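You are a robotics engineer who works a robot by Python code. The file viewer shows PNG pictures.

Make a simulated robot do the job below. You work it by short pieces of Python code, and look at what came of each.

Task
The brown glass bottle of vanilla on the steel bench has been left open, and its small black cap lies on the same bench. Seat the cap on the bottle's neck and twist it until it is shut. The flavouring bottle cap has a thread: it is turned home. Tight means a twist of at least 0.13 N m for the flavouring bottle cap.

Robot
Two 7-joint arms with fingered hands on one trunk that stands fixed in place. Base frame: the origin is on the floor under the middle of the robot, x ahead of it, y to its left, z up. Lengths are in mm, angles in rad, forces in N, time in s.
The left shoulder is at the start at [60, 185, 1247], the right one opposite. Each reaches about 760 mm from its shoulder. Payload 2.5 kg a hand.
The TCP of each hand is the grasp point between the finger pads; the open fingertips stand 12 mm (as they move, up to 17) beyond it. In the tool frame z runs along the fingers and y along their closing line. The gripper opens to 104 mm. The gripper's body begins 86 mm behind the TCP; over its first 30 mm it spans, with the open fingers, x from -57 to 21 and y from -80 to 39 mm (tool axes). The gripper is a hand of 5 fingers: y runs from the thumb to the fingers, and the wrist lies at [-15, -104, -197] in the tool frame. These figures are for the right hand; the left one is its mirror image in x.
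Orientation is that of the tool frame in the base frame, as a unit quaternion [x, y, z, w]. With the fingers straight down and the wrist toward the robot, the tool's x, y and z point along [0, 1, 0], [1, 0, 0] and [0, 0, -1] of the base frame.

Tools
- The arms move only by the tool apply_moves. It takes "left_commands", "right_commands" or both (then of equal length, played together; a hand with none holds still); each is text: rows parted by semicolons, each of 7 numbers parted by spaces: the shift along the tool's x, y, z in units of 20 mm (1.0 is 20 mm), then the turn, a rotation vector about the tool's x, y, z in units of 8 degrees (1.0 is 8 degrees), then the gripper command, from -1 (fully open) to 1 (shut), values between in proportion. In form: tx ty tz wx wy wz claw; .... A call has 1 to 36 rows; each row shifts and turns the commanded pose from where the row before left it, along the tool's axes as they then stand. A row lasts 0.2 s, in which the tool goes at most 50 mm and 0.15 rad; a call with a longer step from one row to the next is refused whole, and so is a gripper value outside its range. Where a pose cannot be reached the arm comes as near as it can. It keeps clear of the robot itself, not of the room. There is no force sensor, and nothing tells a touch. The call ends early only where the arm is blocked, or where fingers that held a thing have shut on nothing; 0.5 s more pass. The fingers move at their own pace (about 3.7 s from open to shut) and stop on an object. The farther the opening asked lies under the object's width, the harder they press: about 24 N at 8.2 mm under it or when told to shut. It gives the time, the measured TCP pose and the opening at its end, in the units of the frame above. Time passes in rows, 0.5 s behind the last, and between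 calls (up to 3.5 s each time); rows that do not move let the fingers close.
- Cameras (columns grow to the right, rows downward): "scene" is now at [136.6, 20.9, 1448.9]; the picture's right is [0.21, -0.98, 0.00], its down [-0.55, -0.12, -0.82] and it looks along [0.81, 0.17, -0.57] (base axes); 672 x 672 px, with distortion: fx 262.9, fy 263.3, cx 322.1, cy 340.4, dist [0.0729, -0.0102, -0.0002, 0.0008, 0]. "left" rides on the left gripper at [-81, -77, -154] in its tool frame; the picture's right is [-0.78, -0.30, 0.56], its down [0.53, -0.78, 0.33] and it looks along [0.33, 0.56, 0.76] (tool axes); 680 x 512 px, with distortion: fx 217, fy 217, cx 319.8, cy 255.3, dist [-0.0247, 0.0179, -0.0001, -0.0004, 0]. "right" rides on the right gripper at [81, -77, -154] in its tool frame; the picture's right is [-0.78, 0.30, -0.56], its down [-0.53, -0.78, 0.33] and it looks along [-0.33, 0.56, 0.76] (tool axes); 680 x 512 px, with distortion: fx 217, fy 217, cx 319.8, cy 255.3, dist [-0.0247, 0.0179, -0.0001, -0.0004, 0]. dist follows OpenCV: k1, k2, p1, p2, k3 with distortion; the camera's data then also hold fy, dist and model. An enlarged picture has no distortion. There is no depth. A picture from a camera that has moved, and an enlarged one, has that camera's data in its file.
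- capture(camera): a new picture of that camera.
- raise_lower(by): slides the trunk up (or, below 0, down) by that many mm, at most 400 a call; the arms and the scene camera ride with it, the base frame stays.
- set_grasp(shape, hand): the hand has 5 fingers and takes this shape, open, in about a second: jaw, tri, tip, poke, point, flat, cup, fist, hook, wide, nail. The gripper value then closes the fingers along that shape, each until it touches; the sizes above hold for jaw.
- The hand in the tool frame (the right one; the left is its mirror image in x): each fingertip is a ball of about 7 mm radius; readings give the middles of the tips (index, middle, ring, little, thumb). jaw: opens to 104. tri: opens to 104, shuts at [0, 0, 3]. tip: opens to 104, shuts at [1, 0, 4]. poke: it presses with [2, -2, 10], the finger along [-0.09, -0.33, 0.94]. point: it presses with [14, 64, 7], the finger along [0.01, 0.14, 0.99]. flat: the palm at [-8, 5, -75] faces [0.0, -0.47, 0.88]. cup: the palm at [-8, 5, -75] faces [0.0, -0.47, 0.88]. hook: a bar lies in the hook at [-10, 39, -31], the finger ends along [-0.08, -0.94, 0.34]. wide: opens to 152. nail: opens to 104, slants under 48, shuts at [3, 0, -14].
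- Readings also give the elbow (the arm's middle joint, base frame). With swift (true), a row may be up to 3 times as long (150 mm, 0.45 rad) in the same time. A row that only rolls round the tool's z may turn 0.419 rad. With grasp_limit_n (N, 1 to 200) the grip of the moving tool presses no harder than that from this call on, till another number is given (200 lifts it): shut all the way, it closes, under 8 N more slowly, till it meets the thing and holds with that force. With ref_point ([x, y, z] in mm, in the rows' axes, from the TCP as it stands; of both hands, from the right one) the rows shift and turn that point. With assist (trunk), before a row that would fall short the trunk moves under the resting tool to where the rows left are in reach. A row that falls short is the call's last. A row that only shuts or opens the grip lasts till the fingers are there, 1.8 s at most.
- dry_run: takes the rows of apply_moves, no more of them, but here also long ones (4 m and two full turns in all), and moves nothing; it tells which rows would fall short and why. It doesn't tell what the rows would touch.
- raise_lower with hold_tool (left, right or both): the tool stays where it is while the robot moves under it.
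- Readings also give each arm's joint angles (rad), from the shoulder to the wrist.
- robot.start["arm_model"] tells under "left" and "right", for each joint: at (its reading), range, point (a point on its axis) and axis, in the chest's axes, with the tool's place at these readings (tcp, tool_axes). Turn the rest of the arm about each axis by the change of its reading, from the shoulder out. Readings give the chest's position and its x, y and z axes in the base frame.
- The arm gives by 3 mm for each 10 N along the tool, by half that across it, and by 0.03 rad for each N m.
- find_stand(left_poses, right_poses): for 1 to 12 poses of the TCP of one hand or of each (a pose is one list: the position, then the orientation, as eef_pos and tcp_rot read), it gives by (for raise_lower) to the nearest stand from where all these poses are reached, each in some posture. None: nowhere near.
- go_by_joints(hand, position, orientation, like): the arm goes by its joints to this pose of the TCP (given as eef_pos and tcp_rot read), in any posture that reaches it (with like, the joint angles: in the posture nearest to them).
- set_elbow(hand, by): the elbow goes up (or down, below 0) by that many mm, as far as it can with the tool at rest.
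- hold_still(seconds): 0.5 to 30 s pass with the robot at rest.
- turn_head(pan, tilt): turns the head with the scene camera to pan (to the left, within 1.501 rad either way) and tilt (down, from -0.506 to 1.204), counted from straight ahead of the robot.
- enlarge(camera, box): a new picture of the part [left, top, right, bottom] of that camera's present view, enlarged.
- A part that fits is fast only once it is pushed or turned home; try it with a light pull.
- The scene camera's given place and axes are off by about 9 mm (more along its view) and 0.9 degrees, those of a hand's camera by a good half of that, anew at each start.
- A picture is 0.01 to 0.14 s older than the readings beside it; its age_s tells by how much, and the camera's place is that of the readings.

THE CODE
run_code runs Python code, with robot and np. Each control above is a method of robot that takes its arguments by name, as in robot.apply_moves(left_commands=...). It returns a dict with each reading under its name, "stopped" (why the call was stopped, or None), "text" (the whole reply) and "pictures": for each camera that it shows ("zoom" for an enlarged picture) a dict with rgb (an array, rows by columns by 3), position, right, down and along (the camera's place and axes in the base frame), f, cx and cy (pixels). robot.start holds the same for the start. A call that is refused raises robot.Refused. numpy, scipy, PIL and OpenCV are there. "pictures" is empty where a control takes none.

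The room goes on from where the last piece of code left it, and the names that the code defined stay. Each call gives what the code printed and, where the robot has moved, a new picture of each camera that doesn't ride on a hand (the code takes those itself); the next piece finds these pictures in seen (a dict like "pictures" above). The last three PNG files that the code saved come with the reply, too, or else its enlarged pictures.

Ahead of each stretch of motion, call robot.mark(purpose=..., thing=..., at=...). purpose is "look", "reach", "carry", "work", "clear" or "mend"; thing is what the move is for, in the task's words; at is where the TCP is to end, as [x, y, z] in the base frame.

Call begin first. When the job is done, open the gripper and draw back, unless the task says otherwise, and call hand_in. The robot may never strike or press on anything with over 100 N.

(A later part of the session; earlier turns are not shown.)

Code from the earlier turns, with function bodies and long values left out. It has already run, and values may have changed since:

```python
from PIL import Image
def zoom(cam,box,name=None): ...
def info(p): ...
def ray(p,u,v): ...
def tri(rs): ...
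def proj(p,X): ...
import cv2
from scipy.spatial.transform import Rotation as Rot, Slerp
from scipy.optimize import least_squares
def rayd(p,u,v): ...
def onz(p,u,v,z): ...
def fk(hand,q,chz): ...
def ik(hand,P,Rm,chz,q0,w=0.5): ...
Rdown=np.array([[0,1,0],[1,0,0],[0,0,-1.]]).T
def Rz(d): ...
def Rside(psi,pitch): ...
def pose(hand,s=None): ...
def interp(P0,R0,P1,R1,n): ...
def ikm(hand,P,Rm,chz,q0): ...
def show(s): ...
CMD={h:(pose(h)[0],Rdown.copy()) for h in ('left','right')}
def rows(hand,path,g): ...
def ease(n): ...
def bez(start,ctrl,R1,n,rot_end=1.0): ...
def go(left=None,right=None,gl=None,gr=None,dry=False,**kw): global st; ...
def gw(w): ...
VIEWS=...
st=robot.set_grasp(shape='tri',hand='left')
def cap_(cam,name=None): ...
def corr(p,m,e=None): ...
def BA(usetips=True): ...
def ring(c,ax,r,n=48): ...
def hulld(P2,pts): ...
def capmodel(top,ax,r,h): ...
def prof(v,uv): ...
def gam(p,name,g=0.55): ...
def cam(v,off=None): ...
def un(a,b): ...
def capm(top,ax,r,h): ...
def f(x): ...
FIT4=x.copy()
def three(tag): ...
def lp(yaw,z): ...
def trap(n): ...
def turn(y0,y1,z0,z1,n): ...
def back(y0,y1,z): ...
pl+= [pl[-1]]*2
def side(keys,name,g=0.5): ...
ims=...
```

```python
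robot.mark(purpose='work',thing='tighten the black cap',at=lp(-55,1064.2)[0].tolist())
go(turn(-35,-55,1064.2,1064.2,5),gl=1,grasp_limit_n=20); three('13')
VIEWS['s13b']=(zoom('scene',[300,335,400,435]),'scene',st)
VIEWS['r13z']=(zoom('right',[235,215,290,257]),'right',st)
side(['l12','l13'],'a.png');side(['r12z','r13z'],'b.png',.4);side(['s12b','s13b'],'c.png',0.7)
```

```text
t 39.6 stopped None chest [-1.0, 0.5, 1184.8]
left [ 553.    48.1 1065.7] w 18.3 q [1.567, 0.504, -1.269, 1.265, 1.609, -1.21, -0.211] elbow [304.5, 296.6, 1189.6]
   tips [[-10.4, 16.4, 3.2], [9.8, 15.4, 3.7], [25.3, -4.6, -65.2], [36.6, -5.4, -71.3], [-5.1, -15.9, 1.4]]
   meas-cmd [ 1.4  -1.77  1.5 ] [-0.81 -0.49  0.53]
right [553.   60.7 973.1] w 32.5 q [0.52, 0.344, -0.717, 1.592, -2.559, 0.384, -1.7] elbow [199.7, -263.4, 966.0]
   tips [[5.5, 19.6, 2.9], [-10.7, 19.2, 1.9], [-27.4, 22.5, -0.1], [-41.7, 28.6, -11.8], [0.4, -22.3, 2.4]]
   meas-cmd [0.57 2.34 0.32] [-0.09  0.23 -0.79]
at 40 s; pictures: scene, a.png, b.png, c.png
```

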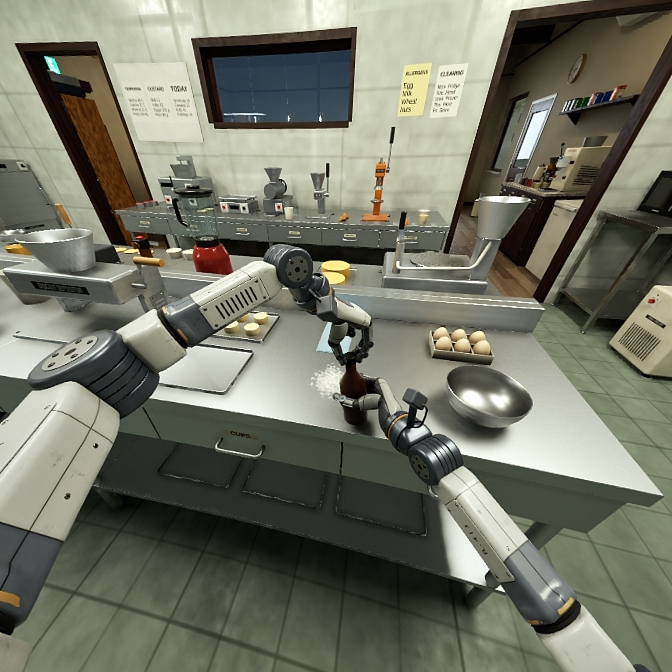

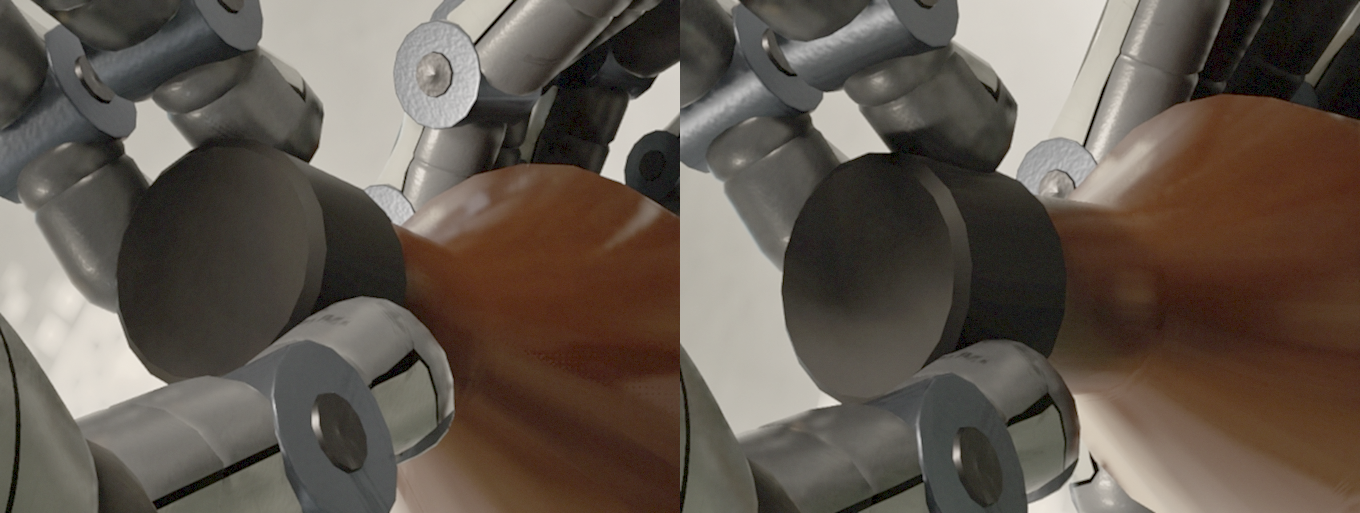

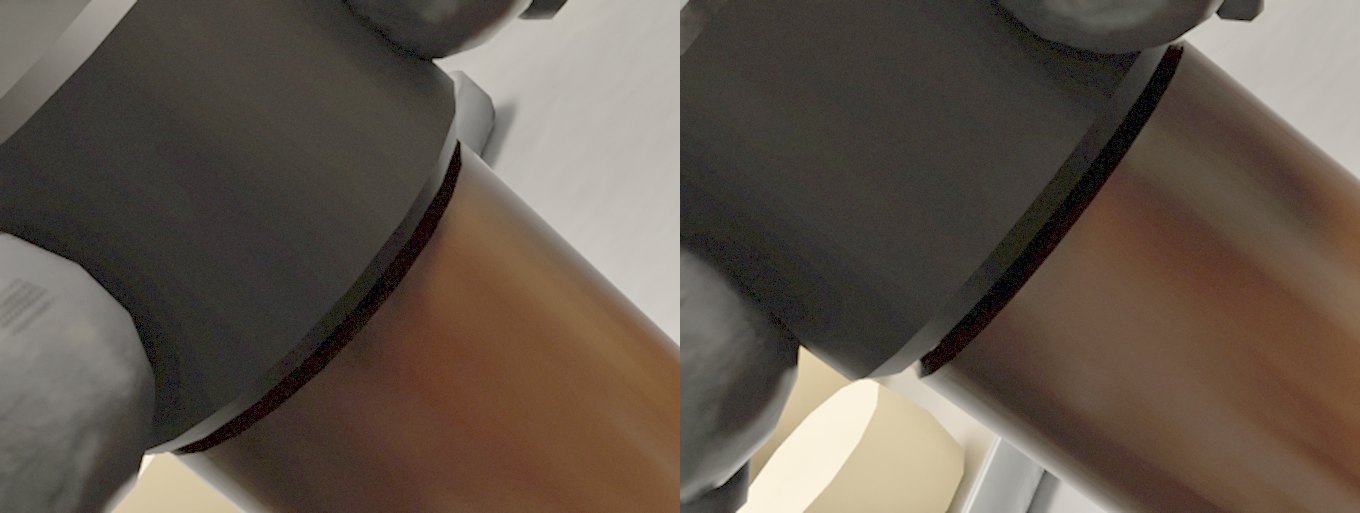

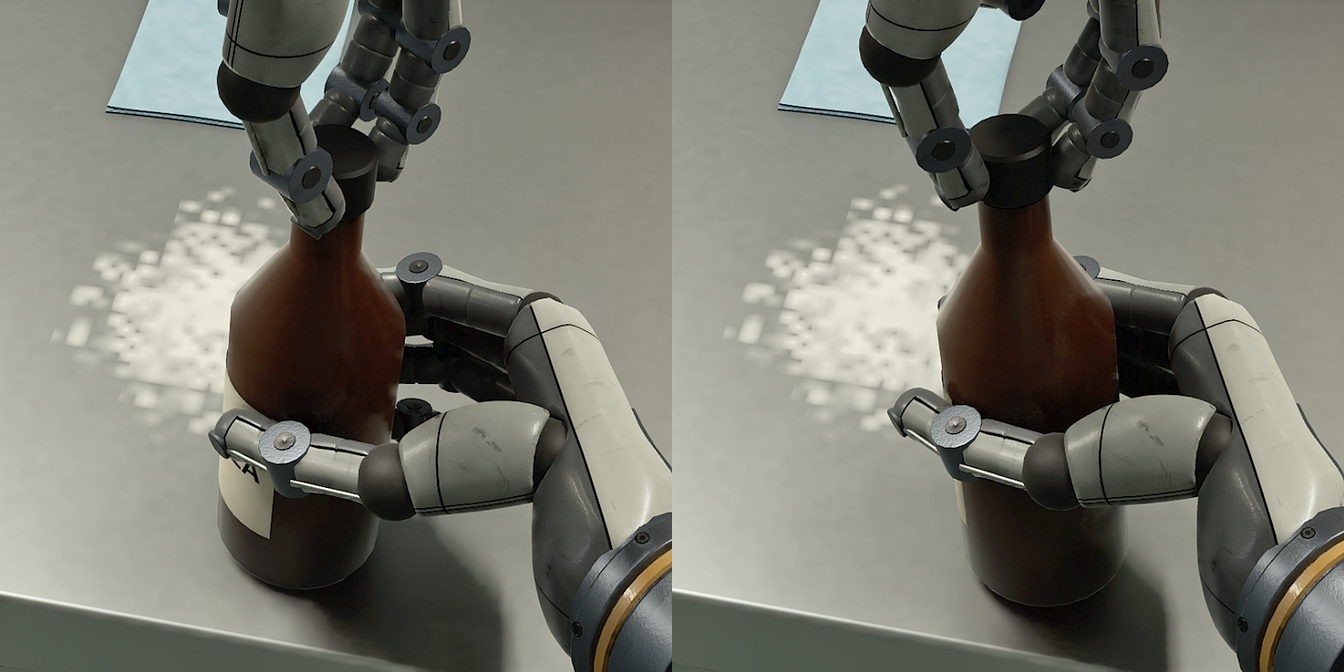

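```python
VIEWS['l13c']=(zoom('left',[270,225,440,355]),'left',st); gam(VIEWS['l13c'][0],'a.png')
VIEWS['r13b']=(zoom('right',[190,185,450,381]),'right',st); gam(VIEWS['r13b'][0],'b.png')
gam(VIEWS['s13b'][0],'c.png')
```

```text
at 40 s; pictures: a.png, b.png, c.png
```

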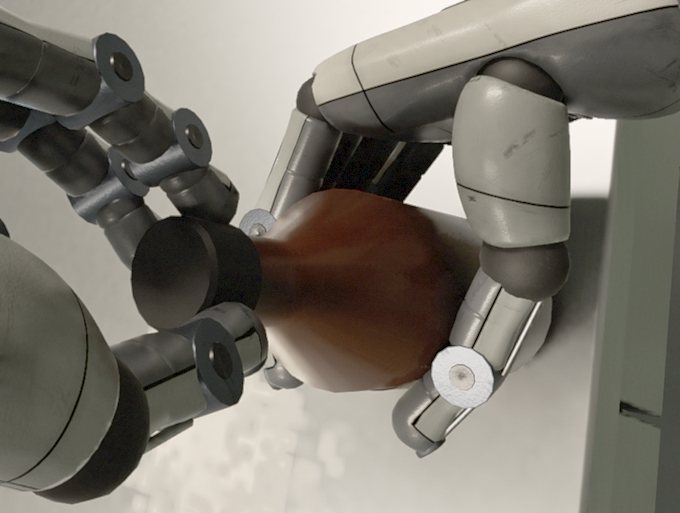

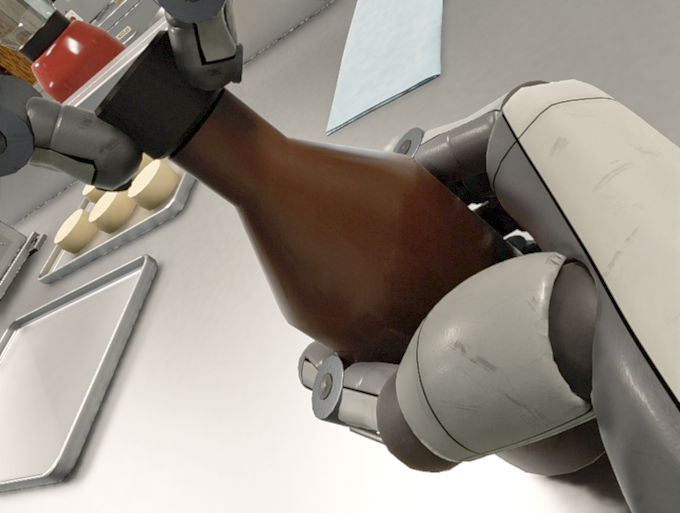

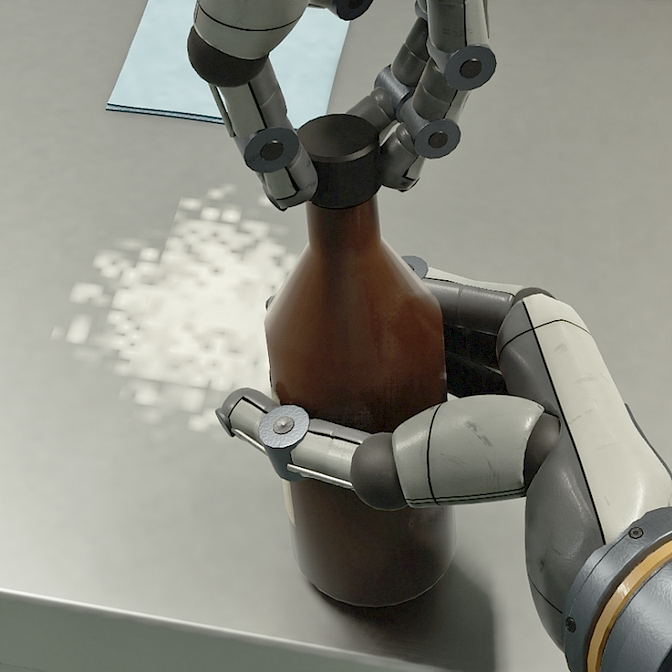

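```python
def fitb(EC,EN,EB,x0):
    def f(x):
        mt,ma=x[:3],un(*x[3:5]); off=x[5:].reshape(3,3)
        out=[off.ravel()/1.5]
        for EE,mod in ((EC,capm(mt+17.5*ma,ma,13,17.3)),(EN,np.r_[ring(mt,ma,11),ring(mt-25*ma,ma,11)]),(EB,np.r_[ring(mt-50*ma,ma,27.9),ring(mt-148*ma,ma,27.9),ring(mt-150*ma,ma,26)])):
            for v,p in EE.items(): out.append(hulld(proj(cam(v,off),mod),np.array(p,float))/2)
        return np.concatenate(out)
    s=least_squares(f,np.r_[x0,np.zeros(9)],loss='soft_l1'); x=s.x; ma=un(*x[3:5])
    print('mouth',x[:3],'axis',ma,'tilt',np.degrees(np.arccos(ma[2])),'base',x[:3]-150*ma,'rms',np.sqrt(np.mean(s.fun**2)),x[5:])
    return x[:3],ma
mt,ma=fitb({'l13c':[(131,275),(145,232),(175,215),(240,228),(260,260),(150,322)],'s13b':[(300,128),(335,114),(372,125),(379,160),(335,209),(370,198)],'r13b':[(97,112),(130,68),(163,30),(150,155)]},
 {'r13b':[(240,100),(275,128),(185,170),(225,198)],'s13b':[(307,220),(309,243),(378,210),(380,232)]},
 {'l13c':[(300,200),(335,189),(380,195),(440,213),(290,368),(325,389),(370,390),(552,312),(535,355)],'r13b':[(295,327),(325,343),(425,168),(460,200),(530,470),(570,475),(598,458)],'s13b':[(266,335),(272,380),(297,555),(320,590),(370,607),(420,595),(452,560),(456,520),(443,330),(446,385)]},[552,49,1050,3,8])
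Pr,Rr=pose('right'); Pl,Rl=pose('left')
print('axis in right tool',Rr.T@ma,'point',Rr.T@(mt-75*ma-Pr)); print('cap mid in left tool',Rl.T@(mt+9*ma-Pl))
```

```text
mouth [ 552.74   42.91 1052.84] axis [0.07 0.15 0.99] tilt 9.739300222501978 base [542.01  19.91 905.  ] rms 0.6430573361033332 [ 0.53 -0.16  0.38 -0.82  0.75 -0.26  0.22 -0.55 -0.12]
axis in right tool [ 1.    0.03 -0.06] point [ -1.1    0.98 -30.35]
cap mid in left tool [-1.9   3.26  4.05]
at 40 s; pictures: none, as the robot has not moved
```

```python
Q0=CMD['left'][0]
pl=[CMD['left']]+bez(CMD['left'],[Q0+[0,0,70],[530,120,1130],[470,235,1125]],Rz(-20)@Rdown,12)
gl=[gw(48)]+list(np.linspace(gw(52),-1,12))
r=go(pl,gl=gl,dry=True)
if r['text'].startswith('every row'):
    robot.mark(purpose='clear',thing='black cap',at=pl[-1][0].tolist())
    go(pl,gl=gl)
    VIEWS['L14']=(cap_('left'),'left',st); uv=proj(VIEWS['L14'][0],[548,35,985]); print(uv)
    u0=int(np.clip(uv[0]-100,0,480)); v0=int(np.clip(uv[1]-75,0,361))
    VIEWS['l14']=(zoom('left',[u0,v0,u0+200,v0+151]),'left',st); gam(VIEWS['l14'][0],'a.png')
    VIEWS['r14b']=(zoom('right',[190,185,450,381]),'right',st); gam(VIEWS['r14b'][0],'b.png')
    VIEWS['s14b']=(zoom('scene',[300,335,400,435]),'scene',st); gam(VIEWS['s14b'][0],'c.png')
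```

```text
every row is in reach
left fingertips at the last pose, as now bent (base frame): [[482.0, 220.0, 1121.0], [488.0, 239.0, 1120.0], [474.0, 261.0, 1189.0], [478.0, 273.0, 1195.0], [454.0, 237.0, 1122.0]]
t 43.4 stopped None chest [-0.6, 1.0, 1186.1]
left [ 472.2  235.8 1123.9] w 95.6 q [1.679, 1.148, -1.204, 1.806, 1.522, -1.395, 0.321] elbow [185.6, 423.6, 1206.6]
   tips [[-8.6, 59.6, 3.0], [9.4, 58.7, 3.4], [25.2, -6.8, -55.8], [34.9, -8.8, -62.1], [-0.5, -58.4, 1.7]]
   meas-cmd [ 2.2  0.8 -1.1] [-0.06 -0.32 -0.2 ]
right [552.3  57.1 973. ] w 31.7 q [0.536, 0.365, -0.74, 1.581, -2.52, 0.36, -1.71] elbow [204.4, -271.5, 974.1]
   tips [[6.2, 19.0, 2.8], [-10.7, 19.2, 1.9], [-26.9, 20.2, 0.4], [-43.5, 26.9, -12.0], [0.4, -22.3, 2.4]]
   meas-cmd [-0.13 -1.26  0.22] [-0.05  0.01 -0.13]
[431.54 175.8 ]
at 46 s; pictures: scene, a.png, b.png, c.png
```

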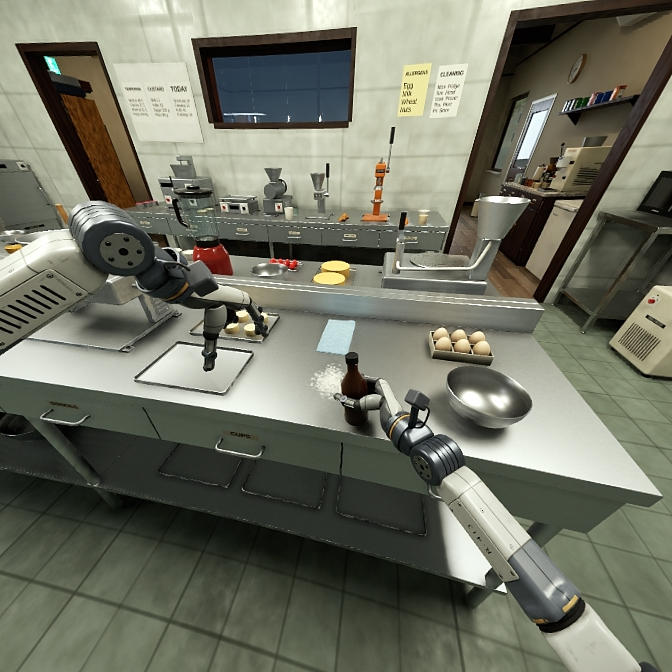

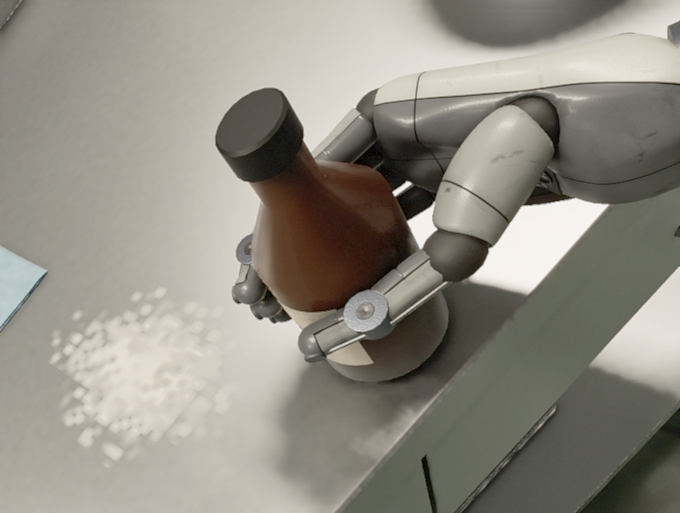

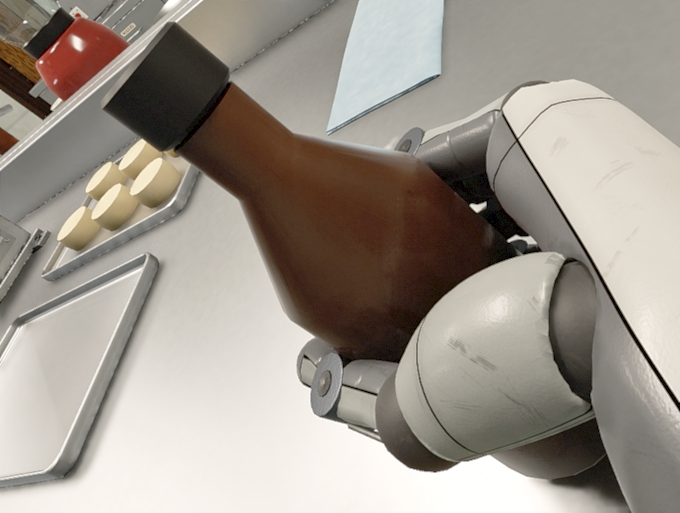

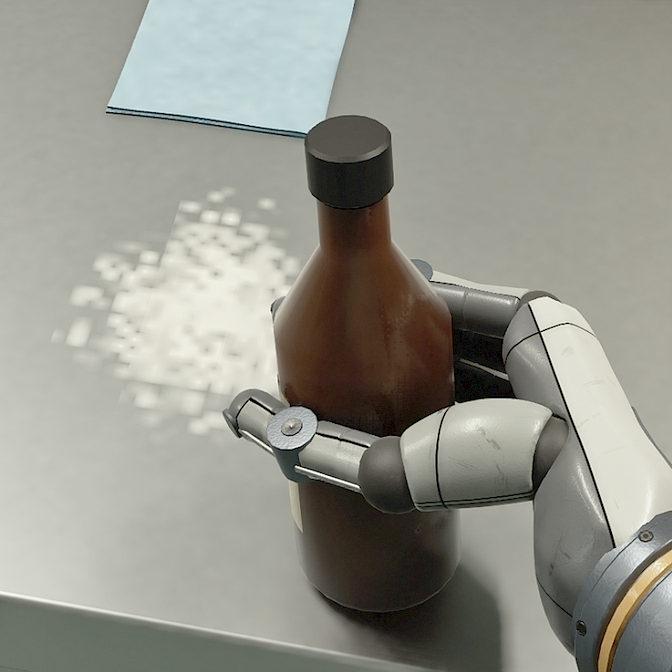

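```python
mt,ma=fitb({'l14':[(216,140),(228,110),(255,90),(281,90),(302,128),(292,162),(262,180),(238,178)],'s14b':[(305,140),(322,120),(350,115),(380,122),(392,145),(394,180),(378,202),(345,209),(310,192)],'r14b':[(101,105),(135,60),(171,22),(200,44),(229,68),(130,130),(160,151)]},
 {'r14b':[(245,94),(283,124),(190,162),(230,192)],'s14b':[(317,215),(319,240),(388,205),(391,235)],'l14':[(256,194),(310,153)]},
 {'l14':[(385,182),(402,212),(413,238),(448,315),(440,350),(410,374),(370,382),(340,373),(268,287),(290,317)],'r14b':[(293,322),(322,340),(428,166),(462,199),(530,473),(570,478),(600,463)],'s14b':[(274,340),(280,385),(300,560),(325,597),(378,612),(425,600),(456,566),(460,525),(452,330),(454,385)]},[552,40,1052,3,8])
Pr,Rr=pose('right'); print('axis in right tool',Rr.T@ma,'base',Rr.T@(mt-150*ma-Pr))
gam(zoom('right',[222,185,312,253]),'a.png',.45)
# calibration bias of the axis, from the bottle standing flat earlier
bias=un(*FIT4[8:10])-[0,0,1]; ma2=ma-0.5*bias; ma2/=np.linalg.norm(ma2); print(ma2)
base=mt-150*ma; print('lowest edge z',base[2]-26.5*np.hypot(*ma2[:2]))
Pc,Rc=CMD['right']; bt=Rr.T@(base-Pr); at_=Rr.T@ma2
v=np.cross(Rc@at_,[0,0,1]); Rup=Rot.from_rotvec(v/np.linalg.norm(v)*np.arcsin(np.linalg.norm(v))).as_matrix()
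Rf=Rz(-20)@Rup@Rc; zb=(Pc+Rc@bt)[2]-26.5*np.hypot(*ma2[:2]); print(zb)
for B in ([705,24],[695,22]):
    Pf=np.r_[B,zb-0.3]-Rf@bt; print(Pf,'wrist',Pf+Rf@[-15,-104,-197])
    pr=bez(CMD['right'],[Pc+[0,0,25],Pc+[20,0,22],Pf+[-20,0,22],Pf+[0,0,25],Pf],Rf,18,rot_end=.85)
    go(right=pr,dry=True)
```

```text
mouth [ 554.47   39.14 1054.09] axis [0.08 0.14 0.99] tilt 9.278181594201449 base [541.72  18.59 906.05] rms 0.6824943484527405 [-0.81 -0.64 -0.22 -0.42  1.97  0.93  1.67 -0.66 -0.62]
axis in right tool [ 1.    0.05 -0.07] base [-74.22  -2.25 -23.73]
[0.08 0.15 0.99]
lowest edge z 901.6560507526676
901.3970463162913
[719.33  48.9  973.57] wrist [526.18 -62.91 967.08]
every row is in reach
right fingertips at the last pose, as now bent (base frame): [[737.0, 41.0, 980.0], [736.0, 40.0, 963.0], [735.0, 35.0, 947.0], [735.0, 21.0, 932.0], [701.0, 62.0, 972.0]]
[709.33  46.9  973.57] wrist [516.18 -64.91 967.08]
every row is in reach
right fingertips at the last pose, as now bent (base frame): [[728.0, 40.0, 980.0], [726.0, 38.0, 963.0], [726.0, 33.0, 947.0], [726.0, 19.0, 932.0], [692.0, 61.0, 972.0]]
at 49 s; pictures: scene, a.png
```

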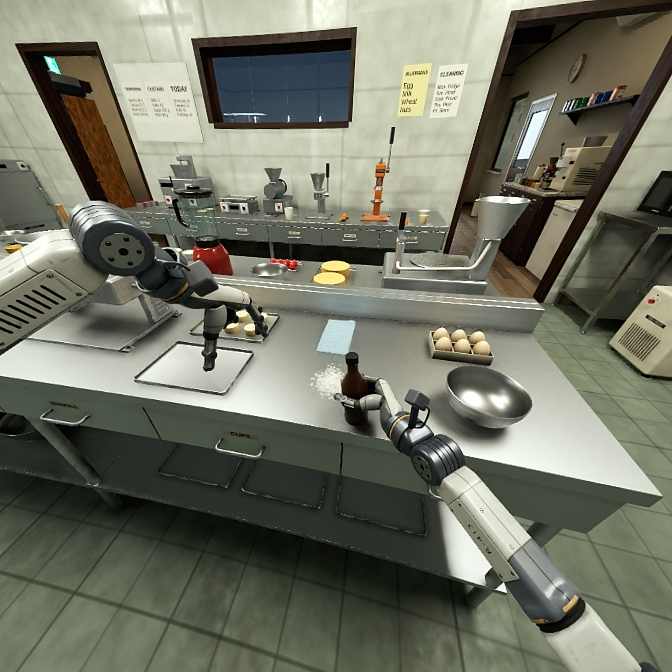

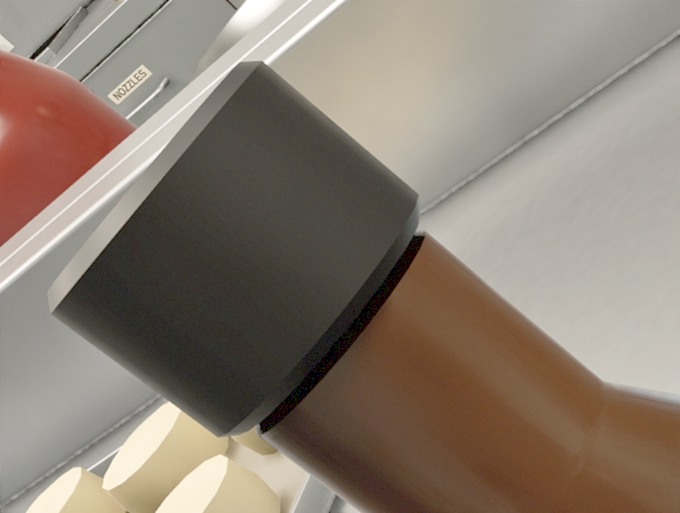

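```python
Pf=np.r_[705,24,zb-1.2]-Rf@bt
pr=bez(CMD['right'],[Pc+[0,0,25],Pc+[20,0,22],Pf+[-20,0,22],Pf+[0,0,25],Pf],Rf,18,rot_end=.85)
robot.mark(purpose='carry',thing='shut vanilla bottle back to its place',at=Pf.tolist())
go(right=pr)
VIEWS['L15']=(cap_('left'),'left',st); uv=proj(VIEWS['L15'][0],[705,24,995]); print(uv)
u0=int(np.clip(uv[0]-120,0,440)); v0=int(np.clip(uv[1]-90,0,331))
VIEWS['l15']=(zoom('left',[u0,v0,u0+240,v0+181]),'left',st); gam(VIEWS['l15'][0],'a.png')
VIEWS['r15b']=(zoom('right',[190,185,450,381]),'right',st); gam(VIEWS['r15b'][0],'b.png')
VIEWS['s15b']=(zoom('scene',[320,305,440,425]),'scene',st); gam(VIEWS['s15b'][0],'c.png')
```

```text
t 53.4 stopped None chest [0.5, -0.2, 1188.6]
left [ 472.6  235.6 1123.6] w 95.6 q [1.676, 1.148, -1.208, 1.808, 1.518, -1.393, 0.321] elbow [185.7, 424.7, 1208.1]
   tips [[-8.6, 59.6, 3.0], [9.4, 58.7, 3.4], [25.2, -6.8, -55.8], [34.9, -8.8, -62.1], [-0.5, -58.4, 1.7]]
   meas-cmd [ 2.6  0.6 -1.4] [ 0.   0.  -0.2]
right [718.9  47.9 973.6] w 32.0 q [1.007, -0.094, -0.864, 0.374, -2.347, -0.258, -1.751] elbow [291.9, -144.3, 1058.3]
   tips [[5.4, 19.8, 2.9], [-10.7, 19.2, 1.9], [-27.3, 19.9, -1.0], [-41.9, 26.7, -12.8], [-0.1, -20.4, 1.8]]
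   meas-cmd [-0.43 -1.    0.93] [0.04 0.13 0.11]
[361.51 141.72]
at 56 s; pictures: scene, a.png, b.png, c.png
```

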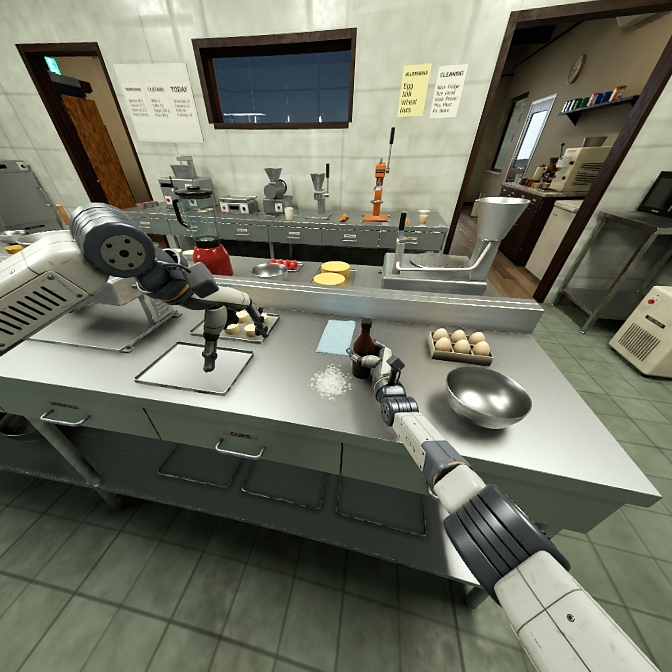

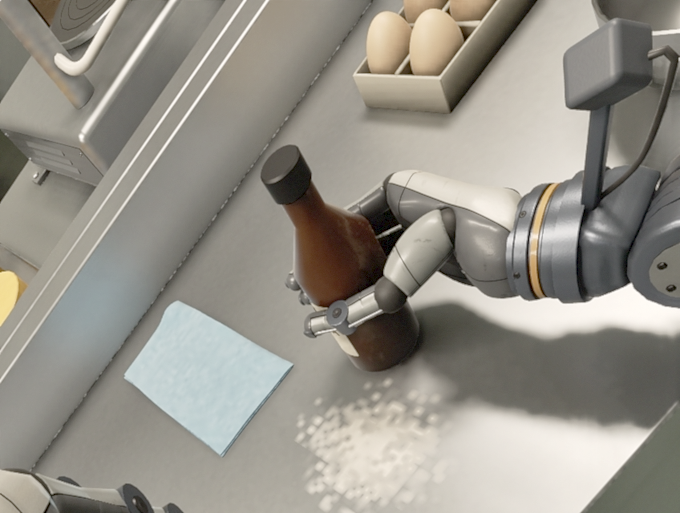

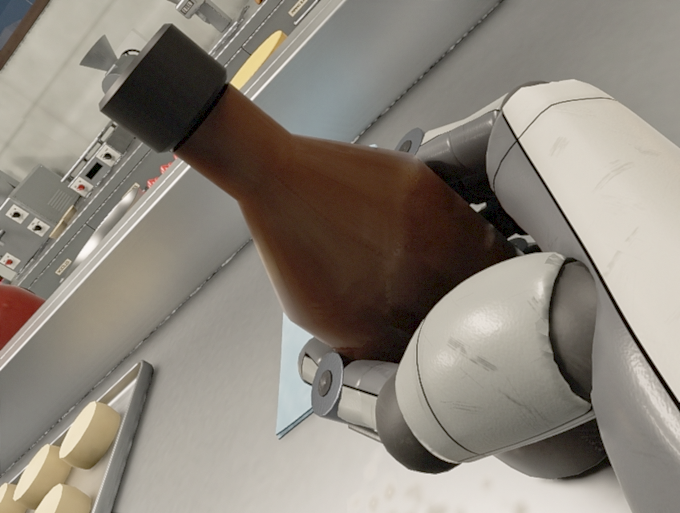

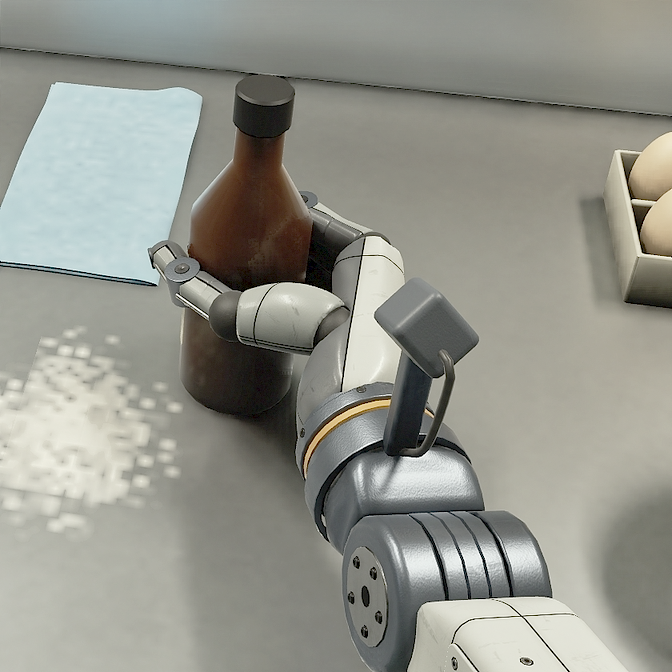

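```python
mt,ma=fitb({'l15':[(261,175),(270,154),(292,144),(311,175),(302,197),(280,204)],'s15b':[(236,88),(248,77),(268,74),(288,80),(295,93),(290,127),(262,138),(233,121)],'r15b':[(98,107),(132,62),(169,23),(198,44),(227,69),(128,131),(158,152)]},
 {'r15b':[(245,95),(283,126),(188,163),(228,193)],'s15b':[(235,140),(233,158),(284,140),(282,162)]},
 {'l15':[(420,335),(410,357),(378,371),(355,364),(368,222),(384,252)],'r15b':[(291,322),(320,340),(428,167),(462,200),(530,473),(570,478),(600,464)],'s15b':[(191,212),(189,238),(183,320),(180,372),(198,402),(235,415),(272,407),(291,383),(311,225),(306,270)]},[705,24,1050,0,0])
if np.degrees(np.arccos(ma[2]))<2.5 and (mt-150*ma)[2]<903:
    robot.mark(purpose='clear',thing='vanilla bottle',at=CMD['right'][0].tolist())
    go(right=[CMD['right']]*2,gr=-1)
    VIEWS['l16']=(zoom('left',[u0,v0,u0+240,v0+181]),'left',st); gam(VIEWS['l16'][0],'a.png')
    VIEWS['r16b']=(zoom('right',[190,185,450,381]),'right',st); gam(VIEWS['r16b'][0],'b.png')
```

```text
mouth [ 704.31   22.54 1051.77] axis [0.01 0.01 1.  ] tilt 0.7556539228925241 base [702.63  21.51 901.78] rms 0.6025422710270074 [-0.82 -0.84 -0.57  0.48  2.62  0.6   0.26 -0.62 -0.03]
t 58.3 stopped None chest [0.5, -0.2, 1188.5]
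left [ 472.6  235.6 1123.7] w 95.6 q [1.676, 1.148, -1.208, 1.808, 1.518, -1.393, 0.321] elbow [185.7, 424.7, 1208.1]
   tips [[-8.6, 59.6, 3.0], [9.4, 58.7, 3.4], [25.2, -6.8, -55.8], [34.9, -8.8, -62.1], [-0.5, -58.4, 1.7]]
   meas-cmd [ 2.6  0.6 -1.3] [ 0.   0.  -0.2]
right [717.5  47.4 971.2] w 98.5 q [1.014, -0.099, -0.88, 0.353, -2.353, -0.271, -1.731] elbow [293.3, -141.4, 1053.7]
   tips [[5.8, 57.8, 3.1], [-10.5, 59.6, 3.8], [-26.8, 59.6, -0.1], [-43.0, 57.9, -20.1], [0.3, -59.1, 1.4]]
   meas-cmd [-1.83 -1.5  -1.47] [-0.24 -0.03  0.12]
at 60 s; pictures: scene, a.png, b.png
```

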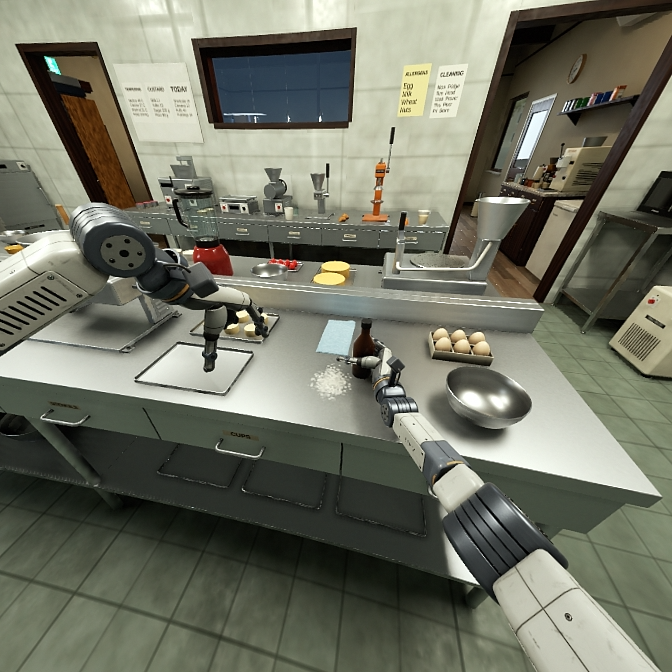

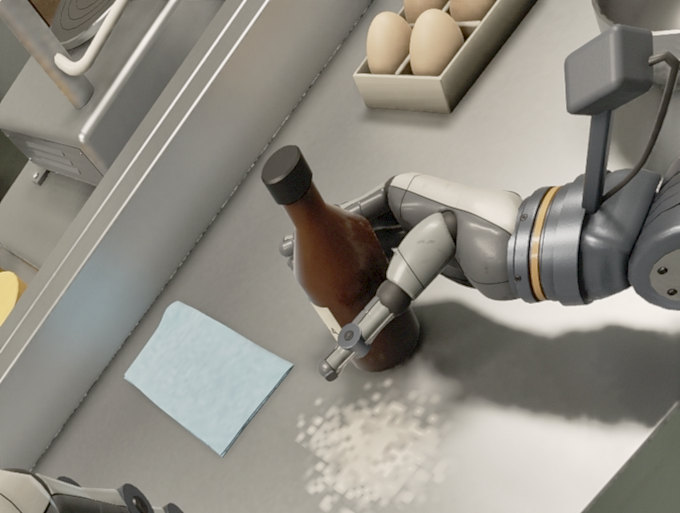

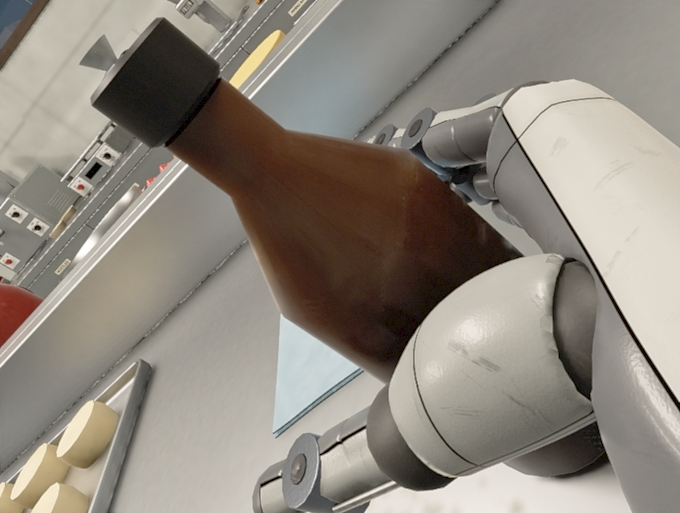

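```python
Pc,Rc=CMD['right']; zt=Rc[:,2]
pr=bez(CMD['right'],[Pc-zt*55+[0,0,35],Pc-zt*110+[0,0,100],[570,-75,1095]],Rside(62,14),13)
for p,rr in pr: print(p.round(),(rr.T@(np.r_[704,22,min(p[2],1068)]-p)).round())
r=go(right=pr,dry=True)
if r['text'].startswith('every row'):
    robot.mark(purpose='clear',thing='vanilla bottle',at=pr[-1][0].tolist())
    go(right=pr)
    VIEWS['l17']=(zoom('left',[u0,v0,u0+240,v0+181]),'left',st); gam(VIEWS['l17'][0],'a.png',.7)
    VIEWS['s17']=(zoom('scene',[310,300,410,400]),'scene',st); gam(VIEWS['s17'][0],'b.png',.7)
```

```text
[716.  44. 977.] [ -2.   1. -25.]
[711.  36. 984.] [ -1.   1. -15.]
[704.  26. 994.] [-0.  2. -3.]
[ 696.   14. 1007.] [ 1.  3. 11.]
[ 686.    1. 1021.] [ 3.  5. 27.]
[ 674.  -12. 1035.] [ 6.  9. 44.]
[ 661.  -25. 1050.] [10. 14. 62.]
[ 645.  -37. 1063.] [14. 22. 79.]
[ 628.  -48. 1075.] [13. 32. 98.]
[ 611.  -58. 1083.] [  9.  43. 116.]
[ 594.  -66. 1089.] [  8.  55. 131.]
[ 580.  -71. 1093.] [  9.  65. 143.]
[ 570.  -75. 1095.] [ 10.  73. 151.]
every row is in reach
right fingertips at the last pose, as now bent (base frame): [[623.0, -98.0, 1100.0], [622.0, -101.0, 1083.0], [619.0, -109.0, 1068.0], [607.0, -128.0, 1058.0], [518.0, -45.0, 1094.0]]
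t 65.2 stopped None chest [-0.2, -0.4, 1185.9]
left [ 472.6  235.6 1123.8] w 95.6 q [1.679, 1.147, -1.206, 1.805, 1.52, -1.396, 0.321] elbow [189.5, 420.0, 1205.4]
   tips [[-8.6, 59.6, 3.0], [9.4, 58.7, 3.4], [25.2, -6.8, -55.8], [34.9, -8.8, -62.1], [-0.5, -58.4, 1.7]]
   meas-cmd [ 2.6  0.6 -1.2] [ 0.   0.  -0.2]
right [ 570.4  -73.9 1095.4] w 98.6 q [0.478, 0.354, -0.22, 1.941, -2.592, 0.911, -1.714] elbow [195.3, -273.8, 970.8]
   tips [[5.8, 57.8, 3.1], [-10.5, 59.6, 3.8], [-26.8, 59.6, -0.1], [-43.0, 57.9, -20.1], [0.3, -59.1, 1.4]]
   meas-cmd [0.4 1.1 0.4] [-0.18 -0.18  0.11]
at 66 s; pictures: scene, a.png, b.png
```

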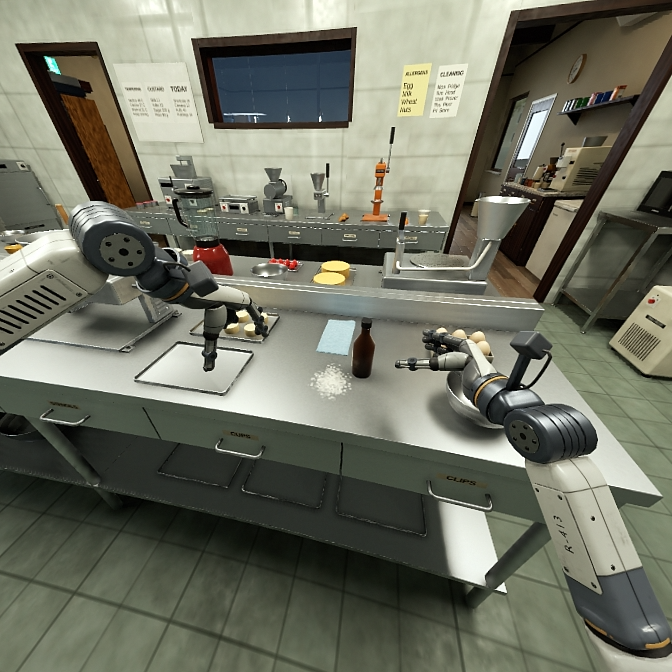

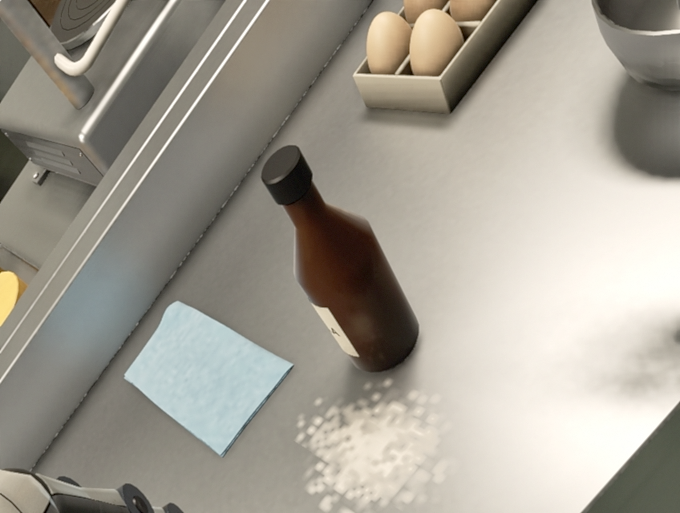

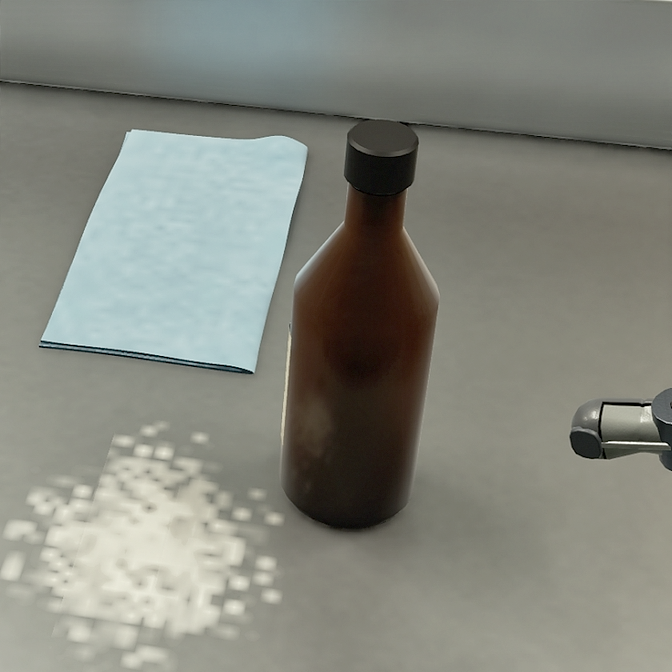

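Request:
hand_in()

```text
Handed in.
```

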